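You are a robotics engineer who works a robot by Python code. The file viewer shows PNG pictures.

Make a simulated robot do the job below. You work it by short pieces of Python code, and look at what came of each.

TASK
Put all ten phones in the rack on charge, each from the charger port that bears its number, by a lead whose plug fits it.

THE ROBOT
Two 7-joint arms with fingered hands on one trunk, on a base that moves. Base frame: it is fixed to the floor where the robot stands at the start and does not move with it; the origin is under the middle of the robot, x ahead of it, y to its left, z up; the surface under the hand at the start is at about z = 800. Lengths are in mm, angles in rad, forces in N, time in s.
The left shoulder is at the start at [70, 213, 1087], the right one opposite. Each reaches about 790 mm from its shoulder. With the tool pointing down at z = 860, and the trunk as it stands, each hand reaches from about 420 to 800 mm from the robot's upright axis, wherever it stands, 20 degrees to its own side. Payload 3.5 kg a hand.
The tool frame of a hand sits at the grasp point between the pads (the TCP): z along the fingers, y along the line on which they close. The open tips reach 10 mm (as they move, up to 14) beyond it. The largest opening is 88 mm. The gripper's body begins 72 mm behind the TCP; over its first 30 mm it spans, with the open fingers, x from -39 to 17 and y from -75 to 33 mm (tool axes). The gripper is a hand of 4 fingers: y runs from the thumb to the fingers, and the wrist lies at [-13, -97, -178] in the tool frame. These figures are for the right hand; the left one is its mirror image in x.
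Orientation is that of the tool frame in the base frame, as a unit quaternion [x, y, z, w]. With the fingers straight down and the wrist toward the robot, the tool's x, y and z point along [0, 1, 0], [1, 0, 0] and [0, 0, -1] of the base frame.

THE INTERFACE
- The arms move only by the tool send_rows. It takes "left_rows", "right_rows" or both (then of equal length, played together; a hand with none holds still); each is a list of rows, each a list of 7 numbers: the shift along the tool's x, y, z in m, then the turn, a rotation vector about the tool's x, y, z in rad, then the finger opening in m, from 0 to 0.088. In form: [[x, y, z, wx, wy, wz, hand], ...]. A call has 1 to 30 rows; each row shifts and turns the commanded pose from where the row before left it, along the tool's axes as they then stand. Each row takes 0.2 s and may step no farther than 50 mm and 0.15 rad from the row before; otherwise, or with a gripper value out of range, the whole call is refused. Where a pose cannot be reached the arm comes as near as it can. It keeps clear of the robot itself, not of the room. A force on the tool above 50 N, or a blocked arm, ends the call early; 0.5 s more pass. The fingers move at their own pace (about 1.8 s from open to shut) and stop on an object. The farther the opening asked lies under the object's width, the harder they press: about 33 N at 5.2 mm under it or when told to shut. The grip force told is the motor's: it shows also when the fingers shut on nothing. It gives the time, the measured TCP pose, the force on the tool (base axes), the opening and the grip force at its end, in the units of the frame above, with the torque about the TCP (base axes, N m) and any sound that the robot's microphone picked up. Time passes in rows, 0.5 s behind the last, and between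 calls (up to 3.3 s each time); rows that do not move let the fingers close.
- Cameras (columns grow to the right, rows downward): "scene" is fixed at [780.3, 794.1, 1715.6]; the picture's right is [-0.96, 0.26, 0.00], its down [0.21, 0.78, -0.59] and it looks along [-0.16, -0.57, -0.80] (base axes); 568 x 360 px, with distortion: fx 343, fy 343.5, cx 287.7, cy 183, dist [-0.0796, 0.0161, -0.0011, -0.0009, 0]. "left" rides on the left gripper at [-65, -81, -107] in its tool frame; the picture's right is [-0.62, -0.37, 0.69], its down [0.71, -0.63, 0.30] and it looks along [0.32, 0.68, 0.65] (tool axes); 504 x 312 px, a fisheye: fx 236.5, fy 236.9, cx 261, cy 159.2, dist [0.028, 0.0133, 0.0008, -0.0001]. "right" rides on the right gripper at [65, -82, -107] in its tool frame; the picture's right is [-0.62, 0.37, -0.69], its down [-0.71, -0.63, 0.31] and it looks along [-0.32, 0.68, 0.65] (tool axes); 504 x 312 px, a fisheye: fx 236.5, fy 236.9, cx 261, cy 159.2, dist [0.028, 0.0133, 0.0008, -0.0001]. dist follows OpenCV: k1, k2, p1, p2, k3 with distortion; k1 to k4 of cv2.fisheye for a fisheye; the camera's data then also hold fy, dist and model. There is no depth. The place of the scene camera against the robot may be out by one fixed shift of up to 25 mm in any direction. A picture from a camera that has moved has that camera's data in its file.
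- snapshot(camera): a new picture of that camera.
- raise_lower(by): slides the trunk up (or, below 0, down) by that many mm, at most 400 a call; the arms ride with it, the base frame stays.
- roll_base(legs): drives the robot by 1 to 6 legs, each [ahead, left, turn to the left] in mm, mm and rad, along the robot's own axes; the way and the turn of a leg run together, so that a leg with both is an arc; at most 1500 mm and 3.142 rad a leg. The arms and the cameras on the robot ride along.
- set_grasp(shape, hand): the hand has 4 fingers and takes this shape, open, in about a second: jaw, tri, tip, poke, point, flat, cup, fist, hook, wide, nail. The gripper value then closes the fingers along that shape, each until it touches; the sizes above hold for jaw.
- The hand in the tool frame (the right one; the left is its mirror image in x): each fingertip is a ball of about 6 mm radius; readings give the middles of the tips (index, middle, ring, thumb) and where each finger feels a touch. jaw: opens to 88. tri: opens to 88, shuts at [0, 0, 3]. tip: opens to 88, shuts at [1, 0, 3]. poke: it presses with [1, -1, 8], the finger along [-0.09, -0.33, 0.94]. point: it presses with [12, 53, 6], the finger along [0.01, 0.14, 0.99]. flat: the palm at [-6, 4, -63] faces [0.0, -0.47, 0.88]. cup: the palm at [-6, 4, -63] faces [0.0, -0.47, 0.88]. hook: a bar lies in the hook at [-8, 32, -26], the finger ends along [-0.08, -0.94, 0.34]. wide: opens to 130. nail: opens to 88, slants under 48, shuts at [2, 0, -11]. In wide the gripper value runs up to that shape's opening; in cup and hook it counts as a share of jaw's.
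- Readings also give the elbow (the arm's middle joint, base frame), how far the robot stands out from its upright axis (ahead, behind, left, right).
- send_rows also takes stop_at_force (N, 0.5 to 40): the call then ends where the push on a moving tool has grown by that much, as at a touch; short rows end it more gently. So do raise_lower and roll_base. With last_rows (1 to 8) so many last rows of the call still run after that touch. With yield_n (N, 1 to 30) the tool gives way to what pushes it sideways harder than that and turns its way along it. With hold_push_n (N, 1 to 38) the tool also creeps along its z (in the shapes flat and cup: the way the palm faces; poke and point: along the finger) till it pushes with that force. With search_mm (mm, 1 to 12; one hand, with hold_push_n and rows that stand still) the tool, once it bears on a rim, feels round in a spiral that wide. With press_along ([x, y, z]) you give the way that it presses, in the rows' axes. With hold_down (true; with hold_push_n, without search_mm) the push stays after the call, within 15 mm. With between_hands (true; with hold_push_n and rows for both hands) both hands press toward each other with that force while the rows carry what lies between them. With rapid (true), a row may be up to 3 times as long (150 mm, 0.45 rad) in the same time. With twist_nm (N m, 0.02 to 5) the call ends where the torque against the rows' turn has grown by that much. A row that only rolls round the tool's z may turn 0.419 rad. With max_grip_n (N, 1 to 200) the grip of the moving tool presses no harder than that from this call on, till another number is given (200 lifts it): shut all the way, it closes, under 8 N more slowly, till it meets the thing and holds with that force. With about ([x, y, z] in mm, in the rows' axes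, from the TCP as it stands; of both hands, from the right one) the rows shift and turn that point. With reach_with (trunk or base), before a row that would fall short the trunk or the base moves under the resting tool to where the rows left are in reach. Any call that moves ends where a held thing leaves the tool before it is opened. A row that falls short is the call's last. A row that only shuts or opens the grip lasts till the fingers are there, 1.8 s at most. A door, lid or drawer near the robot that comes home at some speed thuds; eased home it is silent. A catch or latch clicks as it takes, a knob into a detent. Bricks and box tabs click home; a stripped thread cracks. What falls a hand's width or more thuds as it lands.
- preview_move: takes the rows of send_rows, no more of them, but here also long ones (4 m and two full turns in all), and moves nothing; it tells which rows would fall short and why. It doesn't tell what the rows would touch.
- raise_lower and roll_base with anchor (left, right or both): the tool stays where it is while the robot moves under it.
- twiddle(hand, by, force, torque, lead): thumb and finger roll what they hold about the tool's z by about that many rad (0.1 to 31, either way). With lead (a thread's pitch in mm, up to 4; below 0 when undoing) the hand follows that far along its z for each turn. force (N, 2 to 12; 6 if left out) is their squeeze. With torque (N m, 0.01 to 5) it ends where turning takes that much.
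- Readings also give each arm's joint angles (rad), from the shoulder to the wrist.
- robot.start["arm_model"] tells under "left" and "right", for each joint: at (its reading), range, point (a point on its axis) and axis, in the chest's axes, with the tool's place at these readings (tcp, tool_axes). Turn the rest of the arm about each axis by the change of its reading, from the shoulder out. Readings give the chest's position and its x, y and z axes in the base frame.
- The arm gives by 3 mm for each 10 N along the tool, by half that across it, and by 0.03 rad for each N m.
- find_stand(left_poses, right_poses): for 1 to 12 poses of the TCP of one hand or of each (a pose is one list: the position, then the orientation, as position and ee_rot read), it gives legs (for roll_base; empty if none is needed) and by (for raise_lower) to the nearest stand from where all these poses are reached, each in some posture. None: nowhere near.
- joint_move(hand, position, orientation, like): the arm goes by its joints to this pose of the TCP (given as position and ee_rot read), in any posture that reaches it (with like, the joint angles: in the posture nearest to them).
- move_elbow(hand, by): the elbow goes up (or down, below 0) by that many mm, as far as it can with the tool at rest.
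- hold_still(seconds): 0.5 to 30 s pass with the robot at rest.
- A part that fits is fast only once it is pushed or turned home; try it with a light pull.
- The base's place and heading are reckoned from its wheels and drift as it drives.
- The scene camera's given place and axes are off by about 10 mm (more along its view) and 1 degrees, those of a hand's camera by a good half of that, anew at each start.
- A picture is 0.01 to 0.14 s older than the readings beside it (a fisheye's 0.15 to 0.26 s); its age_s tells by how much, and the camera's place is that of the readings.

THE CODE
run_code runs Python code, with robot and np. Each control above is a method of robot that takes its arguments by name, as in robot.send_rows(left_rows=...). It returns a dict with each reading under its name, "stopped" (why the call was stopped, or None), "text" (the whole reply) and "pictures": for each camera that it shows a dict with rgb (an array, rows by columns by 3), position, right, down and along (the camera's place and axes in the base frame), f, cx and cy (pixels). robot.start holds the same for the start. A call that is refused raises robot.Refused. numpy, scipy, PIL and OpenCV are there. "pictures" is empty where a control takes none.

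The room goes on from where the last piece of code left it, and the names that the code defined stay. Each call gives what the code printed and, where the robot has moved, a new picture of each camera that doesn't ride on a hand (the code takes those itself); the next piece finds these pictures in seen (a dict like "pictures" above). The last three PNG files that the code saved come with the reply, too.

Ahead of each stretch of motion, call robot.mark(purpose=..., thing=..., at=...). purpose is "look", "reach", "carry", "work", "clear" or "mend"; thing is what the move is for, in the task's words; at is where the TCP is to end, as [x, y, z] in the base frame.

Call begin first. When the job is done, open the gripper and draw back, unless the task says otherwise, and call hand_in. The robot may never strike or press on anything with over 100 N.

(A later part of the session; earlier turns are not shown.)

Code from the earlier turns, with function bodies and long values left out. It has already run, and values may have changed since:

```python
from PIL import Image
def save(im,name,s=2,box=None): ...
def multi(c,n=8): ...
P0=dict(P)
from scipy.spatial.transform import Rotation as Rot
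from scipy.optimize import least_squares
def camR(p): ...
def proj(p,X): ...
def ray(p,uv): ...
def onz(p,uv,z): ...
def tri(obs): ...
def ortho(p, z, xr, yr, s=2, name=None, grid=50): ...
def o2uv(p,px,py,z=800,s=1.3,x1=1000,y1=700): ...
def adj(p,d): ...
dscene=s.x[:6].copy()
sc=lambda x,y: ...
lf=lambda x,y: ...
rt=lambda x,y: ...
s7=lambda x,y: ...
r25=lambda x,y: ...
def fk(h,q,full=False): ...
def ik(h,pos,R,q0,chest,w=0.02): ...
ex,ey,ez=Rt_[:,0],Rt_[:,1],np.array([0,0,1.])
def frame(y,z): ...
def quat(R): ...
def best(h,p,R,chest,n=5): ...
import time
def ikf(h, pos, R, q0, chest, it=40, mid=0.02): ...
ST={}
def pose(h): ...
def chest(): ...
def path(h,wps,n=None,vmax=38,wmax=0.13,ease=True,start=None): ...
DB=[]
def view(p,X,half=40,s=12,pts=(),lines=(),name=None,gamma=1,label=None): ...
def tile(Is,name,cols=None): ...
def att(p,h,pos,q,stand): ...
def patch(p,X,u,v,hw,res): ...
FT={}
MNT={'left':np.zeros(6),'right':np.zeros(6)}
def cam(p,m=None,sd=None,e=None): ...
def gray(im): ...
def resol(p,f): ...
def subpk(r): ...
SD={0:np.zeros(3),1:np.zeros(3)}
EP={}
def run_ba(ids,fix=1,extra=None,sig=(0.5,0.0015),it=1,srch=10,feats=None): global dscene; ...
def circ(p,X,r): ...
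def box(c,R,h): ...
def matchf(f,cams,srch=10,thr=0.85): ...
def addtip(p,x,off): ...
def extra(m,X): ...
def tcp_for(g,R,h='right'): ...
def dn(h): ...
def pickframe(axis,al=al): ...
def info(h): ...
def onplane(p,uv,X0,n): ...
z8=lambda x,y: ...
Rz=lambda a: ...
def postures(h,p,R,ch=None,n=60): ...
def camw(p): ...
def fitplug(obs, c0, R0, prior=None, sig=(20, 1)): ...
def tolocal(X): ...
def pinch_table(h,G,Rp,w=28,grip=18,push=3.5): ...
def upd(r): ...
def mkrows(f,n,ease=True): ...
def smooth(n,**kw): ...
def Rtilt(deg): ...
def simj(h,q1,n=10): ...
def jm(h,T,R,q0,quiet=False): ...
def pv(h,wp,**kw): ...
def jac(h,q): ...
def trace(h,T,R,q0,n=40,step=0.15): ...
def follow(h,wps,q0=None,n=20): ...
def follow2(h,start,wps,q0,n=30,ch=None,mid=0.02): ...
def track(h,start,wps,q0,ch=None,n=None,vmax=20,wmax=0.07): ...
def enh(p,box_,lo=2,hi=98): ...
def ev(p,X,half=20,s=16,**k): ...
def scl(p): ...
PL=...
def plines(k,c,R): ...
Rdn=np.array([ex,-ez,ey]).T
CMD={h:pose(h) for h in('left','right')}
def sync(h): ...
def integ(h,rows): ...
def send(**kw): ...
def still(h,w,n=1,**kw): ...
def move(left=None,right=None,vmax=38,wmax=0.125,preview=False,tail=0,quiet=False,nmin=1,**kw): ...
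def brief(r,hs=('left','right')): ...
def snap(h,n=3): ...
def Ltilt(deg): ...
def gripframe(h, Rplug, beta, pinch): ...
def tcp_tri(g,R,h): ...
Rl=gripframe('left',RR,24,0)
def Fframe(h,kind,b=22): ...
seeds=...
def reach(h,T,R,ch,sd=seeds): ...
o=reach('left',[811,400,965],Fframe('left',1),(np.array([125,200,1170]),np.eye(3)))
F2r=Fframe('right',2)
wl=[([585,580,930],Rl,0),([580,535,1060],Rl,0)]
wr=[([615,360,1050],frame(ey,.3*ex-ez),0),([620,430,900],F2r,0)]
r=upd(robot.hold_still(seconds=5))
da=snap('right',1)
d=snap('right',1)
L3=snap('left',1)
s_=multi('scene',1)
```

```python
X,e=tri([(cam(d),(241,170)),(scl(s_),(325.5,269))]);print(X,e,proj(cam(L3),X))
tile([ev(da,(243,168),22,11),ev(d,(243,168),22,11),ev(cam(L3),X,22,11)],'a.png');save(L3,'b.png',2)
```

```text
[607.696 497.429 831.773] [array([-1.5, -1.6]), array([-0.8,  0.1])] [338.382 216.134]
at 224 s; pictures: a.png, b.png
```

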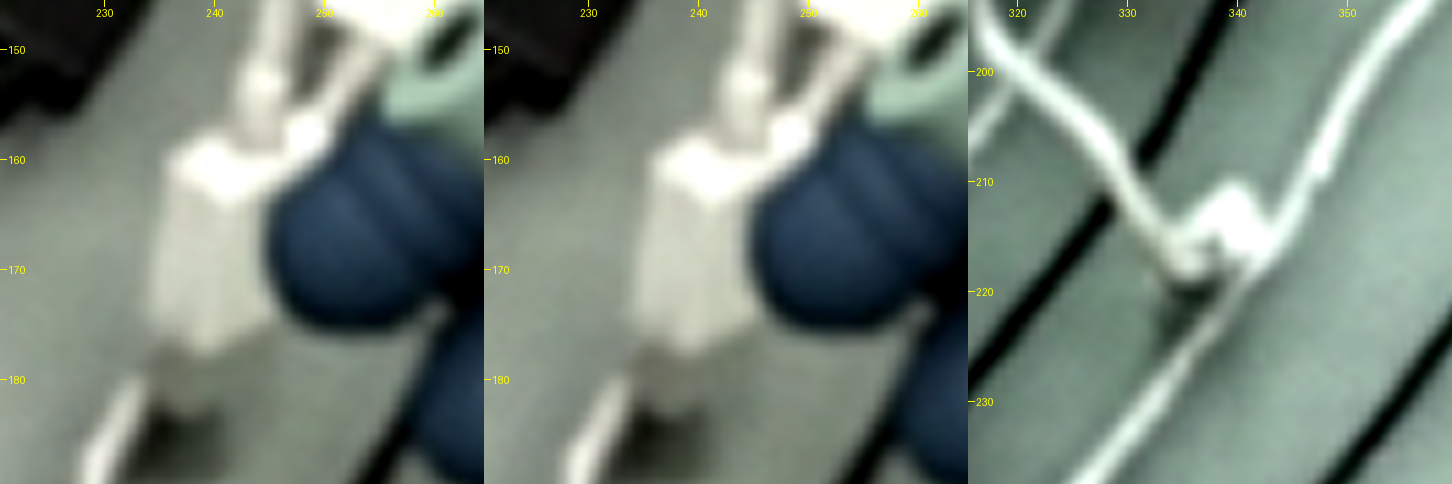

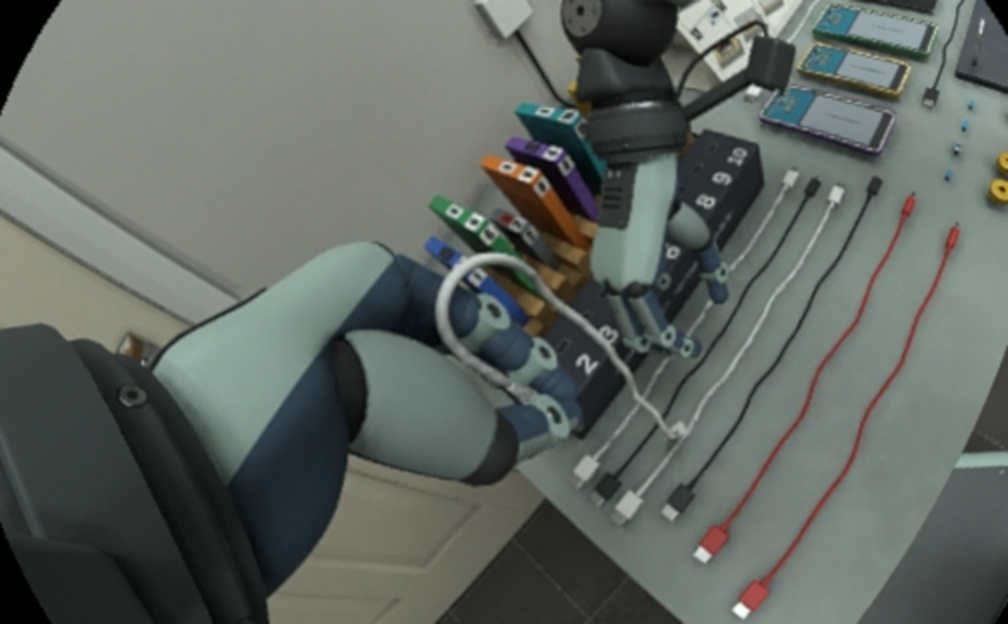

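```python
W_,L_,T_=PL['A']['b'];q=cam(d);ql_=cam(L3);S=scl(s_)
obs=[(q,(-W_,-L_,-T_),(241.5,164.3)),(q,(-W_,-L_,T_),(235.8,160)),(q,(-W_,L_,-T_),(238.8,177.7)),(q,(-W_,L_,T_),(233.7,174.5)),(q,(-6,L_+9,-2.25),(238,183.3)),(q,(0,-L_-9,0),(244.5,152.5)),(ql_,(0,-L_-9,0),(336,217)),(S,(0,0,0),(325.3,269.3))]
cc,RR=fitplug(obs,X,Rdn,sig=(20,0.6));print(cc,RR)
tile([ev(x,cc,20,12,lines=plines('A',cc,RR)) for x in (q,ql_,S)],'a.png')
```

```text
res px [-0.2  0.1 -0.4  0.2  0.2  0.8 -0.3 -0.2  0.  -0.4  0.6 -0.6  0.3  0.1 -0.8  0.2]
[609.175 499.61  834.815] [[ 0.384  0.31  -0.87 ]
 [ 0.923 -0.142  0.357]
 [-0.013 -0.94  -0.34 ]]
at 224 s; pictures: a.png
```

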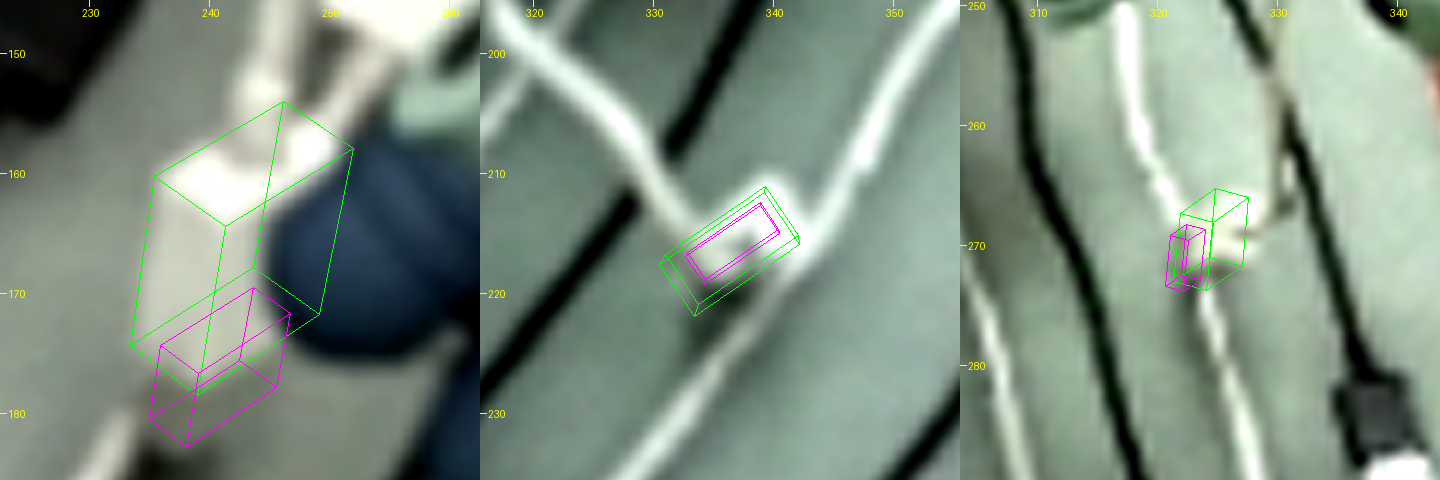

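```python
def level(Rplug,k):
    a=Rplug[:,1];v=np.cross(a,-ez);ang=np.arcsin(np.linalg.norm(v));return Rot.from_rotvec(v/np.linalg.norm(v)*ang*k).as_matrix()@Rplug
Rr=gripframe('right',level(RR,0.5),24,2);print(Rr)
Gs=cc-RR[:,1]*1.5
wp=[([610,440,880],Rz(.5)@Rtilt(10),34),(tcp_tri(Gs-Rr[:,0]*32,Rr,'right'),Rr,28)]
o=track('right',CMD['right'],wp+[(tcp_tri(Gs,Rr,'right'),Rr,26),([720,462,900],Rtilt(24),0)],ST['right_joint angles']);print(o[::6].round(2),o[-1].round(2));print(pv('right',wp))
move(right=wp,vmax=25,tail=2)
d=snap('right',2);L3=snap('left',2)
tile([ev(cam(x),cc,25,12,lines=plines('A',cc,RR)) for x in (d,L3)],'a.png')
```

```text
[[ 0.285  0.911  0.299]
 [ 0.874 -0.375  0.31 ]
 [ 0.394  0.173 -0.903]]
[[ 1.76  0.11  0.81  1.09  0.17 -0.96 -1.34  0.    0.51]
 [ 1.83  0.25  0.88  1.46  0.25 -0.44 -1.11  0.    0.66]
 [ 1.86  0.29  0.92  1.71  0.36  0.05 -0.79  0.    0.69]
 [ 1.83  0.2   0.96  1.83  0.57  0.47 -0.35  0.    0.6 ]
 [ 1.69  0.05  1.04  1.81  0.89  0.82  0.21  0.01  0.45]
 [ 1.48 -0.17  1.15  1.57  1.38  0.98  0.79  0.    0.08]
 [ 1.69  0.09  1.11  1.51  0.75  0.55  0.05  0.02  0.49]] [ 1.72  0.13  1.1   1.38  0.63  0.32 -0.15  0.02  0.53]
every row is in reach
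t 228.3 stopped=None
 right p=[598.3, 472.9, 825.8] F=[-0.04, 0.1, 0.0] w=28.4 g=0.1 q=[ 1.48 -0.15  1.13  1.62  1.4   1.    0.85]
  err right [-0.6  1.4 -0.4] [ 0.3 -0.   0.1]
at 228 s; pictures: scene, a.png
```

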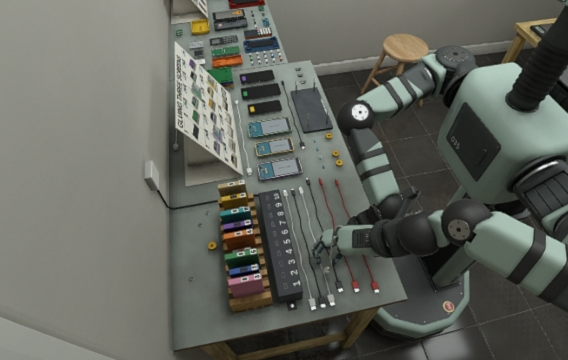

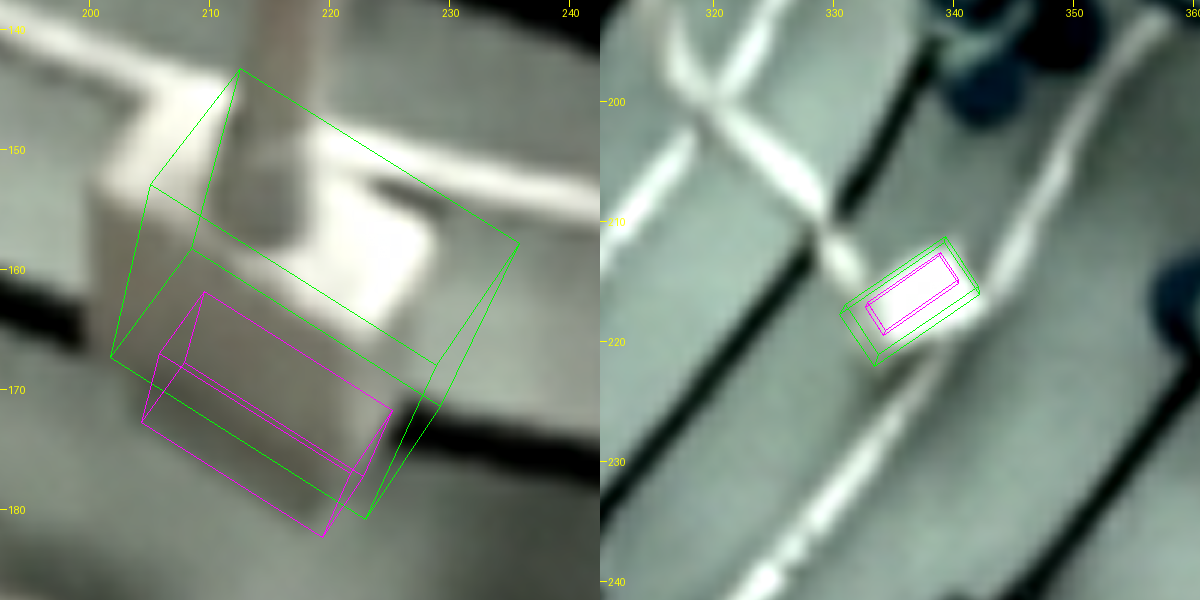

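```python
q=cam(d)
obs2=[(q,(W_,-L_,T_),(200.3,153)),(q,(-W_,-L_,T_),(223,166)),(q,(-W_,-L_,-T_),(229,157.3)),(q,(W_,-L_,-T_),(207,144.7)),(q,(W_,L_,T_),(199.3,165.5)),(q,(-W_,L_,T_),(221.8,179)),(q,(-6,L_+9,2.25),(219.5,182)),(q,(6,L_+9,2.25),(202.5,172))]
cc,RR=fitplug(obs2+obs[:4],cc,RR,sig=(20,0.6));print(cc,RR)
Rr=gripframe('right',level(RR,0.5),24,2);Gs=cc-RR[:,1]*1.0
move(right=(tcp_tri(Gs,Rr,'right'),Rr,26),vmax=10,tail=2)
d1=snap('right',2)
r=still('right',0,6,max_grip_n=16);brief(r);print(ST['right_fingertips'])
d2=snap('right',2);L3=snap('left',2)
tile([ev(cam(d1),(246,200),25,10,lines=plines('A',cc,RR)),ev(d2,(246,200),25,10),ev(cam(L3),cc,25,10)],'a.png')
```

```text
res px [-0.7  0.2  0.1  1.5  1.4 -0.3  0.4 -1.4  0.4  1.6 -1.2  1.  -1.  -0.6  1.2  0.2  1.  -1.1  0.8 -0.5  1.2  0.7  0.7  0.1]
[610.263 501.571 833.18 ] [[ 0.419  0.334 -0.844]
 [ 0.905 -0.231  0.358]
 [-0.076 -0.914 -0.399]]
t 229.7 stopped=None
 right p=[608.2, 502.0, 835.9] F=[0.16, 0.39, 0.24] w=27.2 g=0.1 q=[ 1.51 -0.3   1.13  1.45  1.43  0.91  0.84]
  err right [-1.   0.5 -0.8] [-0.  -0.   0.1]
t 232.2 stopped=None
 left p=[580.9, 536.2, 1060.6] F=[-0.09, -0.06, -0.37] w=3.1 g=13.9 q=[ 2.37  0.87  1.04  2.1   0.85 -0.17 -0.52]
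   touch [[-2.7, 0.3, 1.1], [5.0, 7.9, 3.9], None, [-0.3, -2.4, 1.4]]
 right p=[608.2, 502.2, 836.0] F=[0.12, 0.24, 0.11] w=0.2 g=6.9 q=[ 1.51 -0.3   1.13  1.45  1.43  0.91  0.84]
   touch [None, [-6.5, 2.2, 6.8], None, [0.4, -2.9, 1.8]]
[[6.2, -2.4, 2.2], [-7.8, 5.0, 2.8], [-21.1, -5.3, -54.0], [-0.7, -3.9, 0.4]]
at 232 s; pictures: scene, a.png
```

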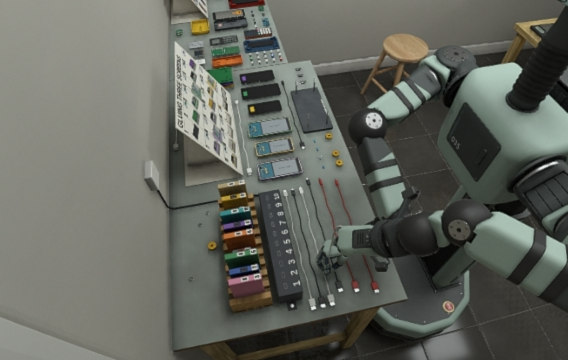

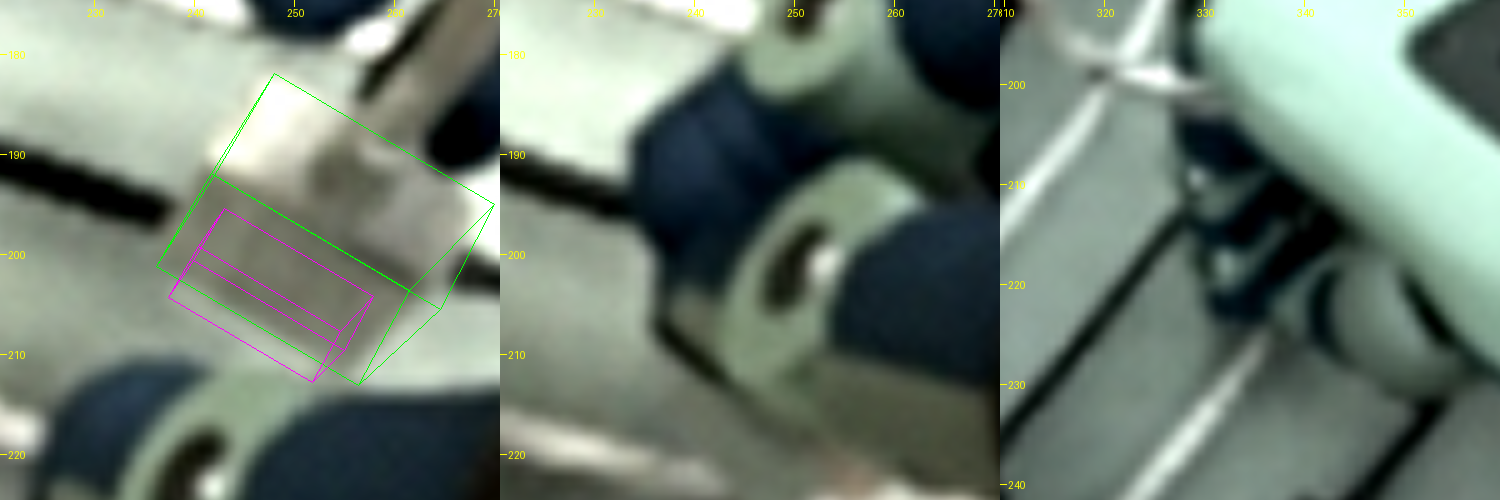

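```python
save(d2,'a.png',2.2);s_=multi('scene',3);ev(s_,(325,262),25,16,name='b.png');save(L3,'c.png',5,(260,140,400,260))
```

```text
at 232 s; pictures: a.png, b.png, c.png
```

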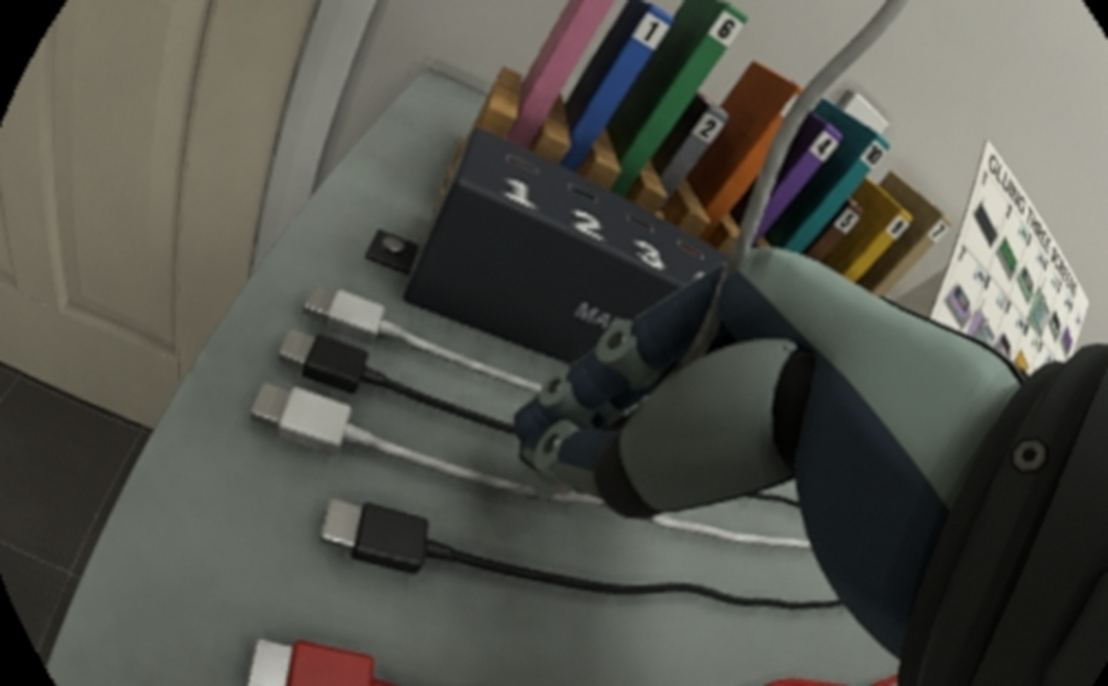

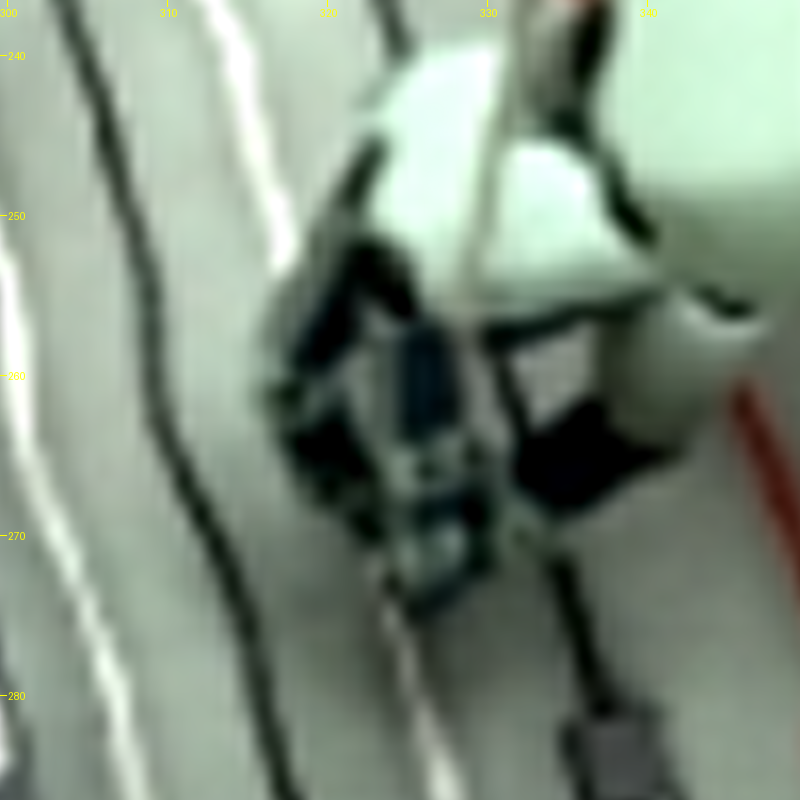

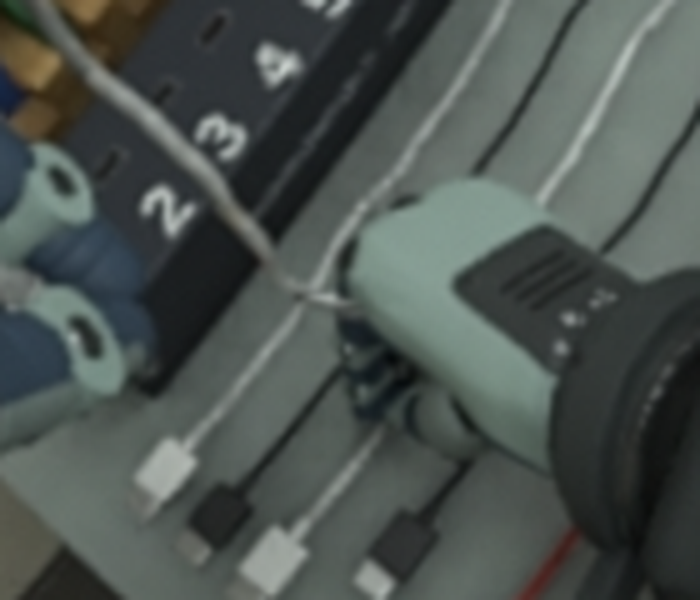

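```python
robot.mark(purpose='mend',thing='white lead, USB plug',at=Gs.tolist())
r=still('right',30,8)
d1=snap('right',1);d2=snap('right',1);s_=multi('scene',2)
tile([ev(cam(d1),(250,195),35,8,lines=plines('A',cc,RR)),ev(d2,(250,195),35,8),ev(scl(s_),(325,265),17,16,lines=plines('A',cc,RR))],'a.png')
```

```text
at 235 s; pictures: scene, a.png
```

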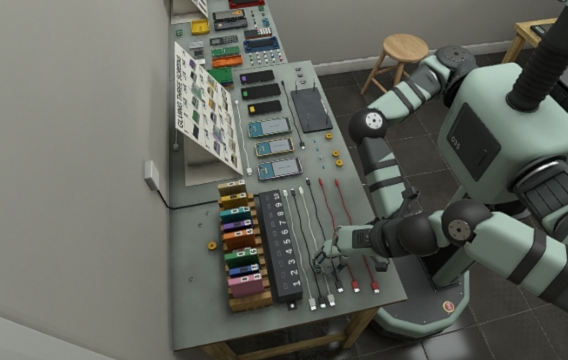

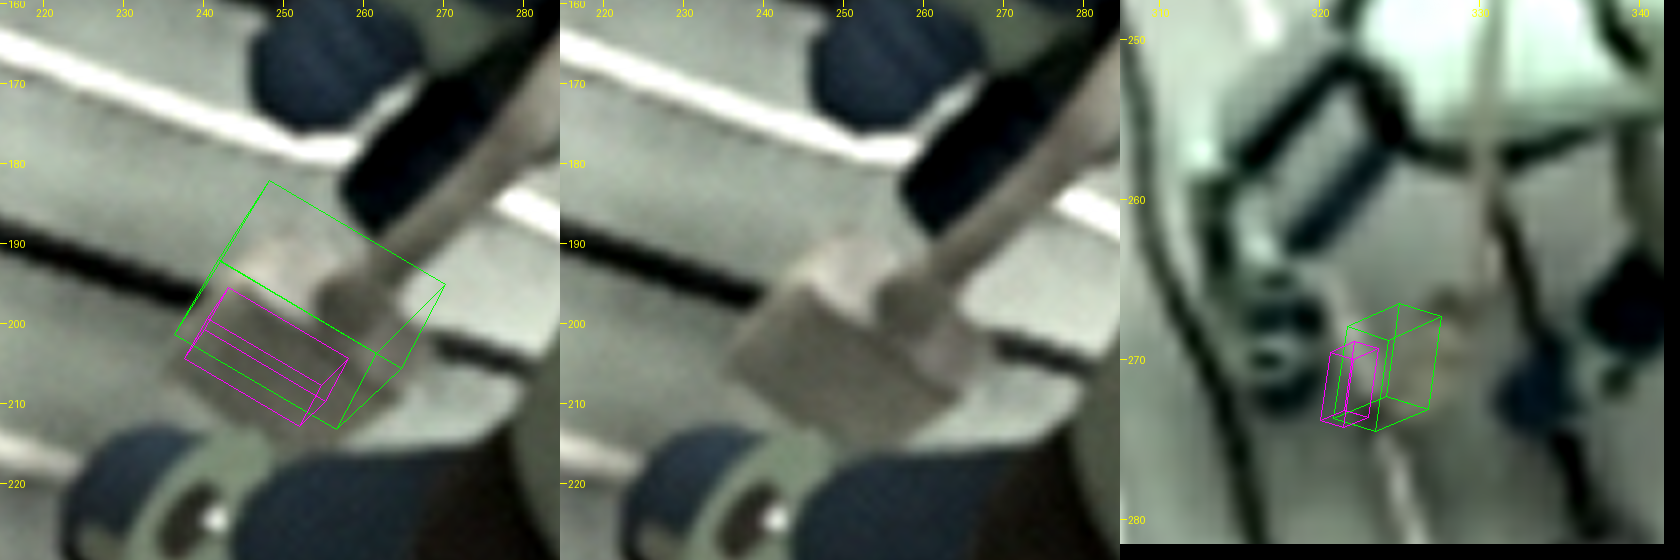

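```python
q=cam(d2);S=scl(s_)
obs2=[(q,(W_,-L_,T_),(244.3,195.3)),(q,(-W_,-L_,T_),(263.5,209.3)),(q,(-W_,-L_,-T_),(268.5,202)),(q,(W_,-L_,-T_),(250.5,188.5)),(q,(W_,L_,T_),(234.7,205)),(q,(0,-L_,0),(256.7,198.5))]
c2_,R2_=fitplug(obs2,cc,RR,sig=(20,0.6));t,R=CMD['right']
print(c2_,R.T@(c2_-t),'\n',R.T@R2_)
print('old',R.T@(cc-t),'\n',R.T@RR, ST['right_fingertips'])
tips=np.array(ST['right_fingertips'])
tile([ev(q,(250,195),35,10,lines=plines('A',c2_,R2_)+[(circ(q,t+R@x,6),(255,255,0)) for x in tips]),ev(S,(325,265),17,20,lines=plines('A',c2_,R2_)+[(circ(S,t+R@x,6),(255,255,0)) for x in tips])],'a.png')
```

```text
res px [ 0.5  0.2 -0.3  0.6 -0.3 -0.3 -0.1 -0.9  0.2  0.3  0.   0.2]
[617.634 494.694 819.017] [-9.881  6.628 17.026] 
 [[ 0.938 -0.34   0.069]
 [ 0.084  0.032 -0.996]
 [ 0.336  0.94   0.059]]
old [-0.933  0.204  3.578] 
 [[ 0.897 -0.433 -0.087]
 [ 0.004  0.204 -0.979]
 [ 0.442  0.878  0.185]] [[6.6, 21.1, 2.2], [-7.2, 20.7, 2.6], [-20.2, -6.1, -47.2], [0.1, -21.9, 1.6]]
at 235 s; pictures: a.png
```

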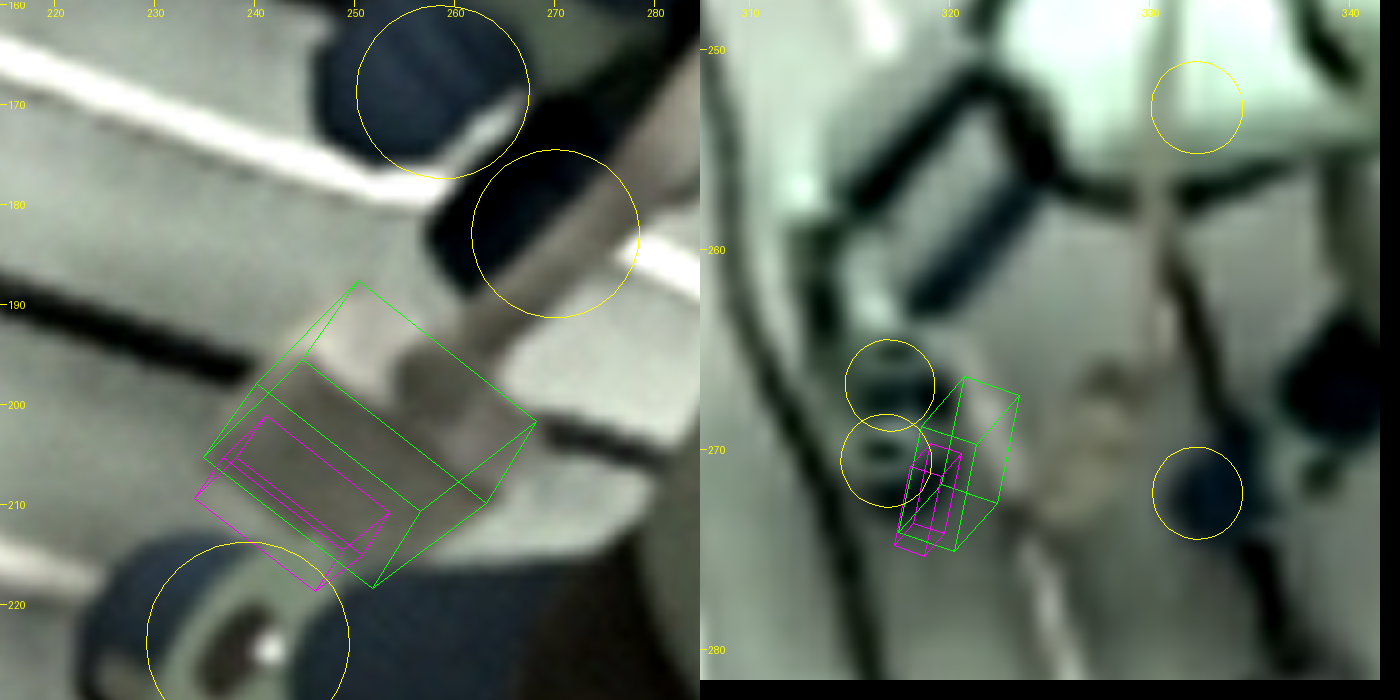

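```python
for k in list(FT):
    if k[0] in 'Asc' : FT.pop(k)
n1,n10=FT['n1']['X'],FT['n10']['X']
for k in range(10): FT['p%d'%(k+1)]=dict(X=np.array([718.7,462.7,862.3])-ey*30*(k-2),u=-ey,v=-ex,hw=10)
for k in range(5): FT['t%d'%k]=dict(X=np.array([677.5,465,832])-ey*38*k,u=-ey,v=-ez,hw=17)
PH=dict(pink=(3,'C',964),blue=(1,'M',947),green=(6,'C',970),grey=(2,'R',920),orange=(8,'C',957),purple=(4,'M',951),teal=(10,'C',967),brown=(5,'R',924),yellow=(9,'M',943),tan=(7,'C',960))
hwid=dict(C=37,M=33,R=23)
for i,(k,v) in enumerate(PH.items()):
    s0=np.array([813,521,v[2]])-ey*30*i
    FT['ph_'+k]=dict(X=s0.copy(),u=-ey,v=-ex,hw=9)
    FT['lb_'+k]=dict(X=s0-ex*hwid[v[1]]-ez*11,u=-ey,v=-ez,hw=7)
# distinct poses only
ids=[];seen_=[]
for p in DB:
    if 'hand' not in p: continue
    if any(np.linalg.norm(p['position']-x)<6 for x in seen_): continue
    seen_.append(p['position']);ids.append(p['id'])
print(len(ids))
cams={i:camw(DB[i]) for i in ids}
Is=[]
for k in ['p3','t0','t3','ph_pink','ph_blue','ph_grey','lb_pink','lb_blue','lb_grey','lb_tan']:
    f=FT[k];c=sorted([(resol(p,f),i) for i,p in cams.items() if patch(p,f['X'],f['u'],f['v'],f['hw'],f['hw'])[1] and np.cross(f['v'],f['u'])@(p['position']-f['X'])>0],reverse=True)[:12]
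    c+=[c[-1]]*(12-len(c))
    for _,i in c: Is.append(Image.fromarray(np.clip(patch(cams[i],f['X'],f['u'],f['v'],f['hw']*1.5,f['hw']*3/90)[0],0,255).astype(np.uint8)))
tile(Is,'a.png',12)
```

```text
43
at 235 s; pictures: a.png
```

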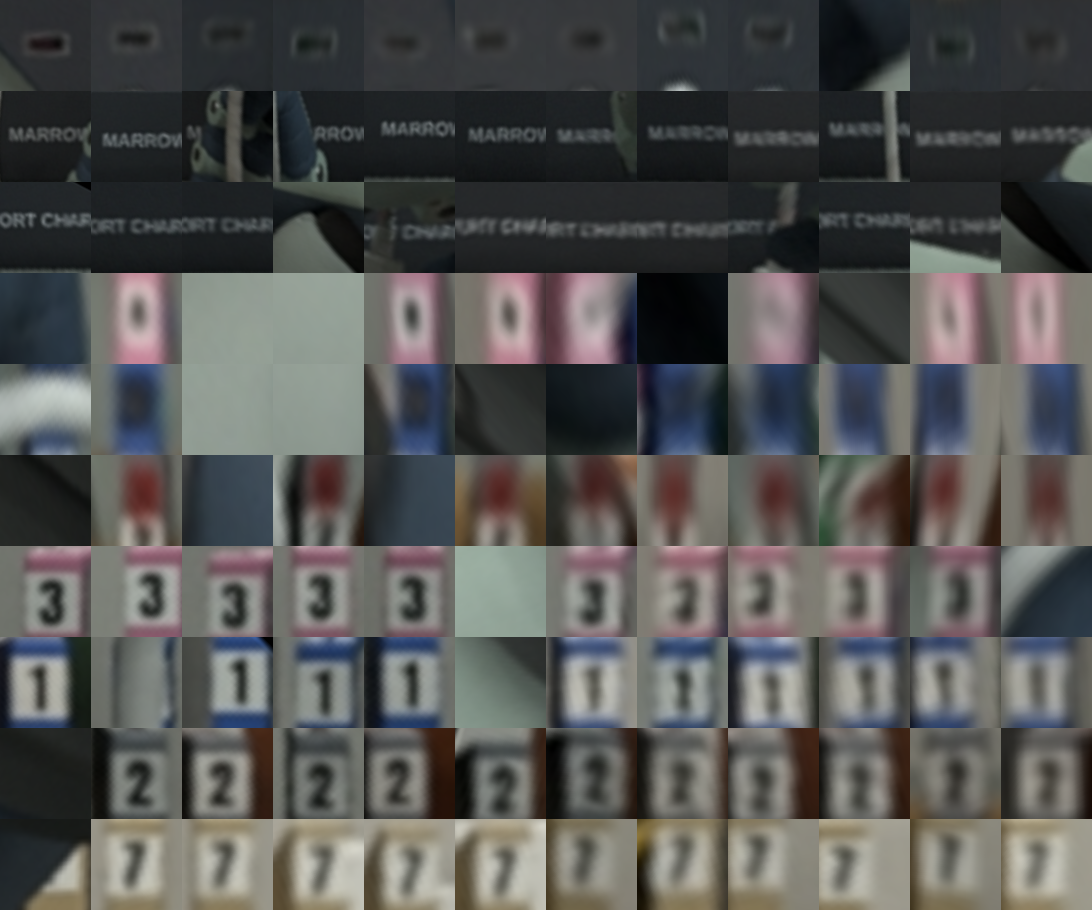

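```python
from scipy.sparse import lil_matrix
for k in list(FT):
    if k.startswith('ph_') or k[0]=='p' and k[1:].isdigit() : FT[k]['noba']=True
for k in FT:
    if k.startswith('lb_'): FT[k]['hw']=6;FT[k]['X'][2]-=1
NOM={}
for h in('left','right'):
    Ps=[DB[i] for i in ids if DB[i]['hand']==h]
    NOM[h]=(np.mean([p['tcp'][1].T@(p['position']-p['tcp'][0]) for p in Ps],0),Rot.from_matrix([p['tcp'][1].T@camR(p).T for p in Ps]).mean().as_matrix())
def matchall(ids,srch):
    cams={i:camw(DB[i]) for i in ids};cams['s']=adj(P0['scene'],dscene);O={}
    for k,f in FT.items():
        if f.get('noba'): continue
        nrm=np.cross(f['v'],f['u'])
        cs={i:c for i,c in cams.items() if nrm@(c['position']-f['X'])>0 and resol(c,f)*f['hw']>3.2}
        o=matchf(f,cs,min(srch,f['hw']*0.9),0.88)
        if len(o)>=2: O[k]=o
    return O
def ba2(ids,O,sig=(0.9,0.002),fix=1,extra=None):
    global dscene
    ks=list(O);ids=[i for i in ids if sum(i in O[k] for k in ks)>=1];sts=[s for s in sorted({DB[i]['stand'] for i in ids}) if s!=fix]
    o0=18+3*len(sts);o1=o0+6*len(ids)
    byc={i:[(j,O[k][i]) for j,k in enumerate(ks) if i in O[k]] for i in list(ids)+['s']}
    X00=np.array([FT[k]['X'] for k in ks])
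    def unpack(v):
        sd=dict(SD)
        for j,s in enumerate(sts): sd[s]=v[18+3*j:21+3*j]
        return {'left':v[:6],'right':v[6:12]},v[12:18],sd,{i:v[o0+6*j:o0+6*j+6] for j,i in enumerate(ids)},v[o1:].reshape(-1,3)
    def res(v):
        m,ds,sd,e,X=unpack(v);r=[]
        for i,L in byc.items():
            if not L: continue
            c=adj(P0['scene'],ds) if i=='s' else cam(DB[i],m[DB[i]['hand']],sd[DB[i]['stand']],e[i])
            d=(proj(c,X[[j for j,_ in L]])-np.array([u for _,u in L])).ravel()/0.2
            r.append(np.sign(d)*np.sqrt(np.log1p(d*d/4)*4))
        pr=np.r_[[5]*3,[.01]*3,[5]*3,[.01]*3,[20]*3,[.015]*3,[10,10,.01]*len(sts),([sig[0]]*3+[sig[1]]*3)*len(ids)]
        r+=[v[:o1]/pr,((X-X00)/30).ravel()]
        return np.concatenate(r)
    v0=np.r_[MNT['left'],MNT['right'],dscene,np.concatenate([SD[s] for s in sts]),np.concatenate([EP.get(i,np.zeros(6)) for i in ids]),X00.ravel()]
    nobs=2*sum(len(L) for L in byc.values());Sp=lil_matrix((nobs+len(v0),len(v0)));r0=0
    for i,L in byc.items():
        for j,_ in L:
            cols=list(range(o1+3*j,o1+3*j+3))
            if i=='s': cols+=list(range(12,18))
            else:
                cols+=list(range(0,6) if DB[i]['hand']=='left' else range(6,12))+list(range(o0+6*ids.index(i),o0+6*ids.index(i)+6))
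                if DB[i]['stand'] in sts: j2=sts.index(DB[i]['stand']);cols+=list(range(18+3*j2,21+3*j2))
            Sp[r0:r0+2,cols]=1;r0+=2
    for j in range(len(v0)): Sp[nobs+j,j]=1
    from scipy.optimize._numdiff import approx_derivative,group_columns
    Sp=Sp.tocsr();g=group_columns(Sp)
    s=least_squares(res,v0,jac=lambda v:approx_derivative(res,v,method='2-point',abs_step=1e-6,sparsity=(Sp,g)).toarray(),x_scale='jac',max_nfev=25)
    m,dscene,sd,e,X=unpack(s.x);MNT.update(m);SD.update(sd);EP.update(e)
    for k,x in zip(ks,X): FT[k]['X']=x
    cov=np.linalg.inv(s.jac.T@s.jac)
    print('cost %.0f nobs %d rms %.2f'%(s.cost,nobs,np.sqrt(np.mean(s.fun[:nobs]**2))*.2),MNT,np.sqrt(np.diag(cov))[:12],SD)
    return {i:len(L) for i,L in byc.items()}
t0=time.time()
for it in range(3):
    O=matchall(ids,8);cnt=ba2(ids,O,sig=(1.2,0.003))
print(time.time()-t0)
E1=[];E2=[]
for i in ids:
    if cnt.get(i,0)>=7:
        p=DB[i];t,R=p['tcp'];dp=t+R@NOM[p['hand']][0]-p['position'];dr=Rot.from_matrix(R@NOM[p['hand']][1]@camR(p)).as_rotvec()
        E1.append(EP[i]);E2.append(EP[i]-np.r_[dp,dr])
E1=np.array(E1);E2=np.array(E2);print(len(E1),E1.std(0),E2.std(0),((E1+E2)/2).std(0))
```

```text
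cost 137 nobs 656 rms 0.11 {'left': array([-3.762, -0.866, -6.906,  0.001, -0.001, -0.007]), 'right': array([ 0.403,  4.248, -3.453,  0.003,  0.015, -0.008])} [0.665 0.67  0.712 0.002 0.002 0.002 0.56  0.588 0.65  0.001 0.001 0.001] {0: array([-2.57 , -2.378, -0.   ]), 1: array([0., 0., 0.]), 2: array([-0.173,  0.041,  0.   ])}
cost 163 nobs 668 rms 0.13 {'left': array([-3.615, -0.844, -6.591,  0.001, -0.001, -0.006]), 'right': array([ 0.208,  4.325, -3.129,  0.003,  0.014, -0.007])} [0.658 0.651 0.702 0.002 0.002 0.002 0.558 0.582 0.648 0.001 0.001 0.001] {0: array([-2.569, -2.406, -0.   ]), 1: array([0., 0., 0.]), 2: array([-0.067,  0.129,  0.   ])}
cost 150 nobs 682 rms 0.12 {'left': array([-3.633, -0.909, -6.548,  0.001, -0.001, -0.007]), 'right': array([ 0.195,  4.338, -3.116,  0.003,  0.015, -0.007])} [0.657 0.649 0.699 0.002 0.002 0.002 0.556 0.58  0.647 0.001 0.001 0.001] {0: array([-2.431, -2.302, -0.   ]), 1: array([0., 0., 0.]), 2: array([-0.08 ,  0.059,  0.   ])}
70.11243462562561
24 [0.468 0.54  0.538 0.002 0.001 0.001] [0.479 0.928 0.705 0.002 0.001 0.001] [0.373 0.612 0.417 0.002 0.001 0.001]
at 235 s; pictures: none, as the robot has not moved
```

```python
def bestviews(X,n,ids_=None,minz=0.45):
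    c=[]
    for i in (ids_ or ids):
        q=camw(DB[i]);uv=proj(q,X);d=q['position']-X
        if 15<uv[0]<489 and 15<uv[1]<297 and d[2]/np.linalg.norm(d)>minz: c.append((np.linalg.norm(d),i))
    return [i for _,i in sorted(c)[:n]]
X=np.array([579.,538,804]);vs=bestviews(X,12);print(vs)
Rflat=np.array([ex,ey,ez]).T
tile([view(camw(DB[i]),X,22,8,label=str(i),gamma=0.7) for i in vs],'a.png',4)
```

```text
[72, 74, 65, 42, 30, 54, 50, 51, 60, 29, 31, 35]
at 235 s; pictures: a.png
```

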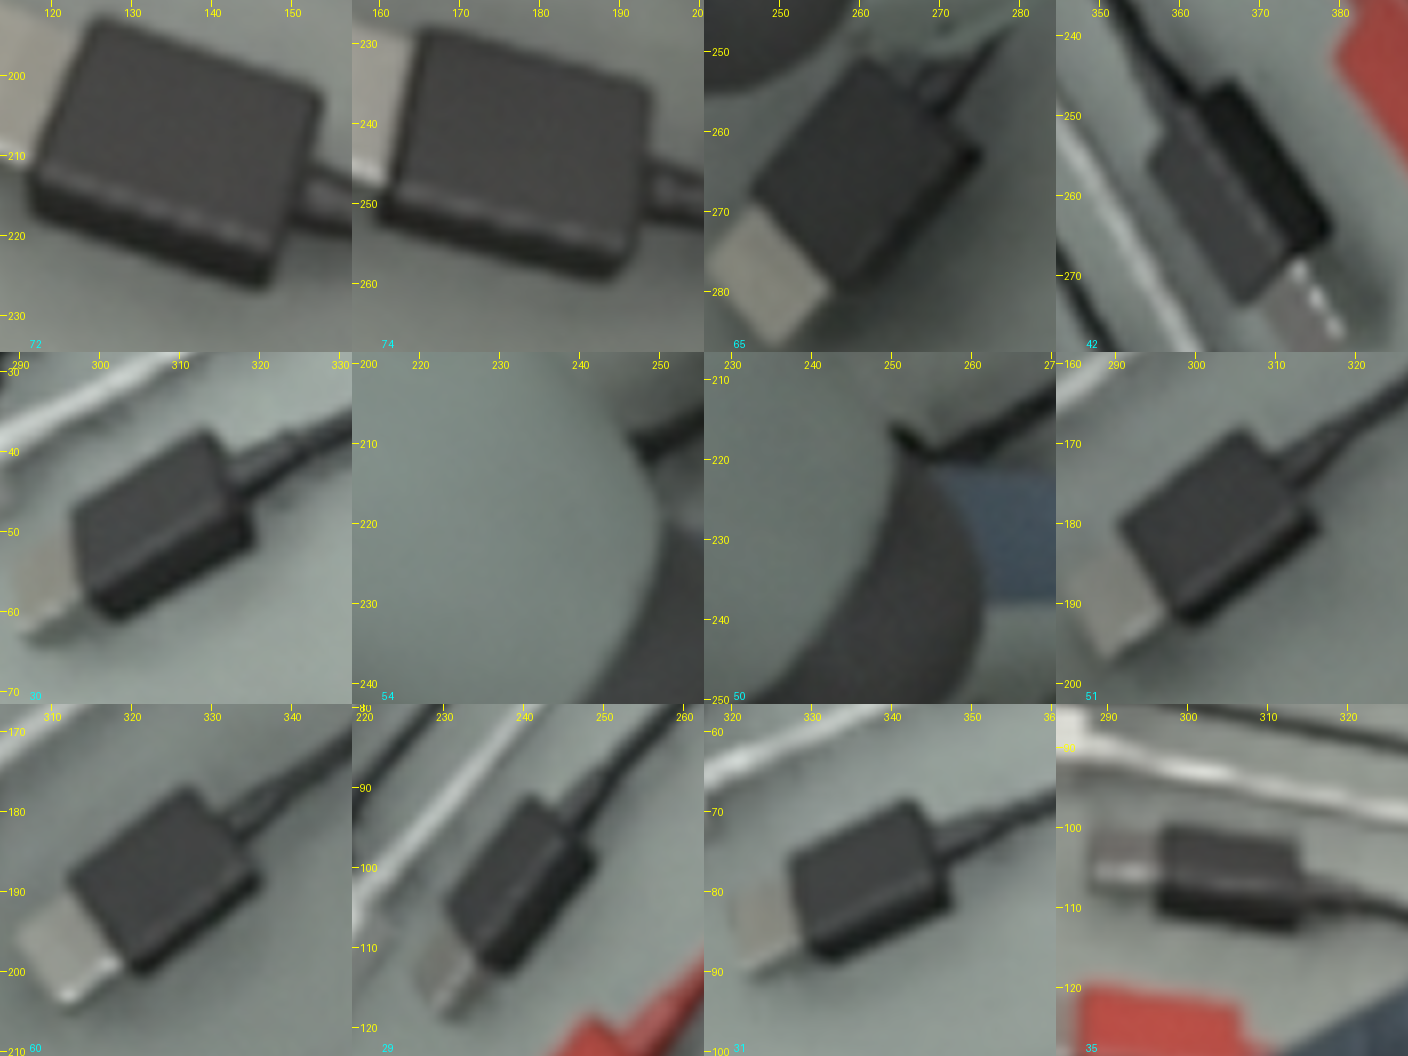

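```python
q=cam(d2);S=scl(s_);W_,L_,T_=7.4,9.4,3.5
obs2=[(q,(W_,-L_,T_),(244.3,195.3)),(q,(-W_,-L_,T_),(263.5,209.3)),(q,(-W_,-L_,-T_),(268.5,202)),(q,(W_,-L_,-T_),(250.5,188.5)),(q,(W_,L_,T_),(234.7,205)),(q,(0,-L_,0),(256.7,198.5))]
c2_,R2_=fitplug(obs2+[(S,(0,0,0),(326.5,270))]*3,cc,RR,sig=(20,0.6));t,R=CMD['right']
print(c2_,R.T@(c2_-t),'\n',R.T@R2_)
L3=snap('left',3)
tile([ev(q,(250,195),35,8,lines=plines('A',c2_,R2_)),ev(S,(325,268),14,20,lines=plines('A',c2_,R2_)+[(circ(S,t+R@x,6),(255,255,0)) for x in tips]),ev(cam(L3),c2_,28,10,lines=plines('A',c2_,R2_)+[(circ(cam(L3),t+R@x,6),(255,255,0)) for x in tips])],'a.png')
```

```text
res px [-0.   0.   0.1  0.9  0.4 -0.1 -0.4 -1.2 -0.   0.3  0.1  0.2 -0.3  0.1 -0.3  0.1 -0.3  0.1]
[606.332 501.779 832.713] [-2.116 -3.498  2.79 ] 
 [[ 0.931 -0.363  0.049]
 [ 0.089  0.093 -0.992]
 [ 0.355  0.927  0.119]]
at 235 s; pictures: a.png
```

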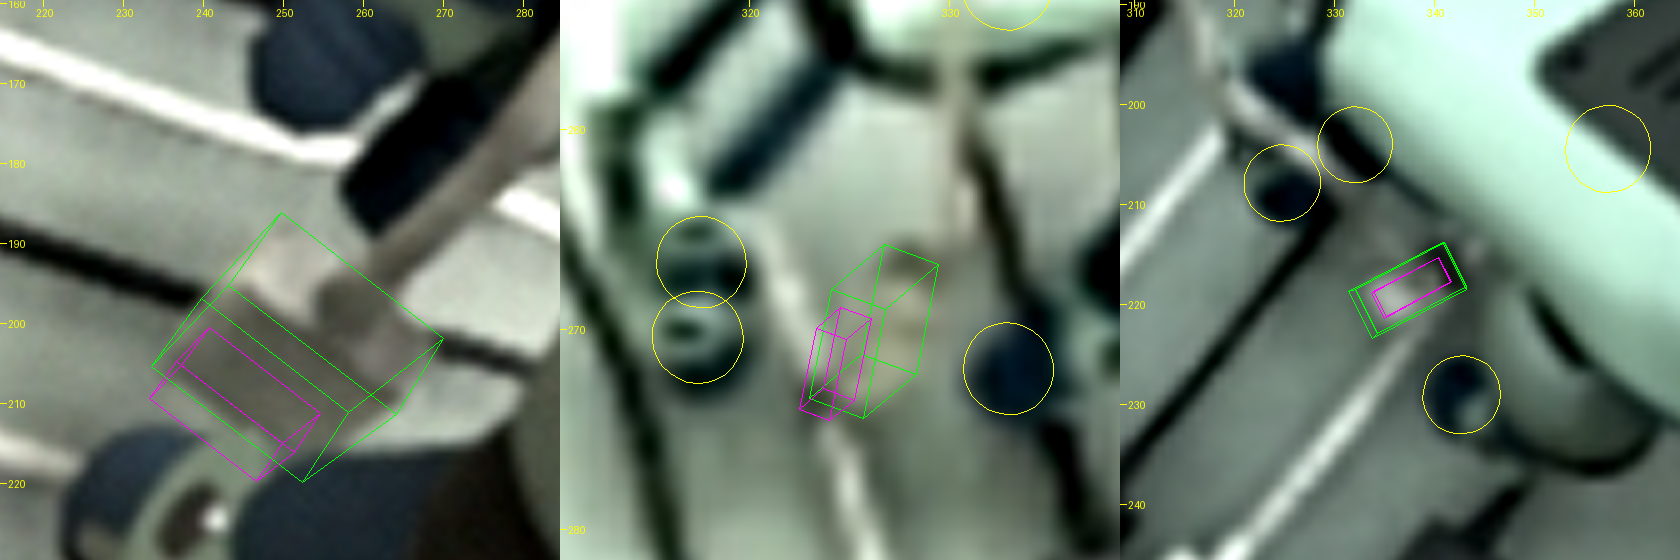

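```python
Rr2=R@Rot.from_rotvec([0,np.radians(9),0]).as_matrix();print((Rr2.T@R2_)[:,1])
Gs=c2_-R2_[:,1]*1.5
print(pv('right',(tcp_tri(Gs,Rr2,'right'),Rr2,18)))
move(right=(tcp_tri(Gs,Rr2,'right'),Rr2,18),vmax=4,wmax=0.05,tail=4)
d2=snap('right',2);s_=multi('scene',2);q=cam(d2);S=scl(s_);t,R=CMD['right'];tips=np.array(ST['right_fingertips']);print(tips)
tile([ev(q,(250,195),35,10,lines=plines('A',c2_,R2_)),ev(S,(325,268),17,20,lines=plines('A',c2_,R2_))],'a.png')
```

```text
[-0.503  0.093  0.859]
every row is in reach
t 236.9 stopped=None
 right p=[604.7, 502.5, 835.2] F=[0.13, 0.13, -0.06] w=16.0 g=0.0 q=[ 1.5  -0.22  1.08  1.58  1.32  1.04  0.91]
  err right [-0.4  1.2 -1.5] [-0.   0.3 -0.2]
[[  7.2  15.4   3.4]
 [ -6.3  14.8   3.4]
 [-20.5  -6.4 -46. ]
 [  0.4 -15.5   3.7]]
at 237 s; pictures: scene, a.png
```

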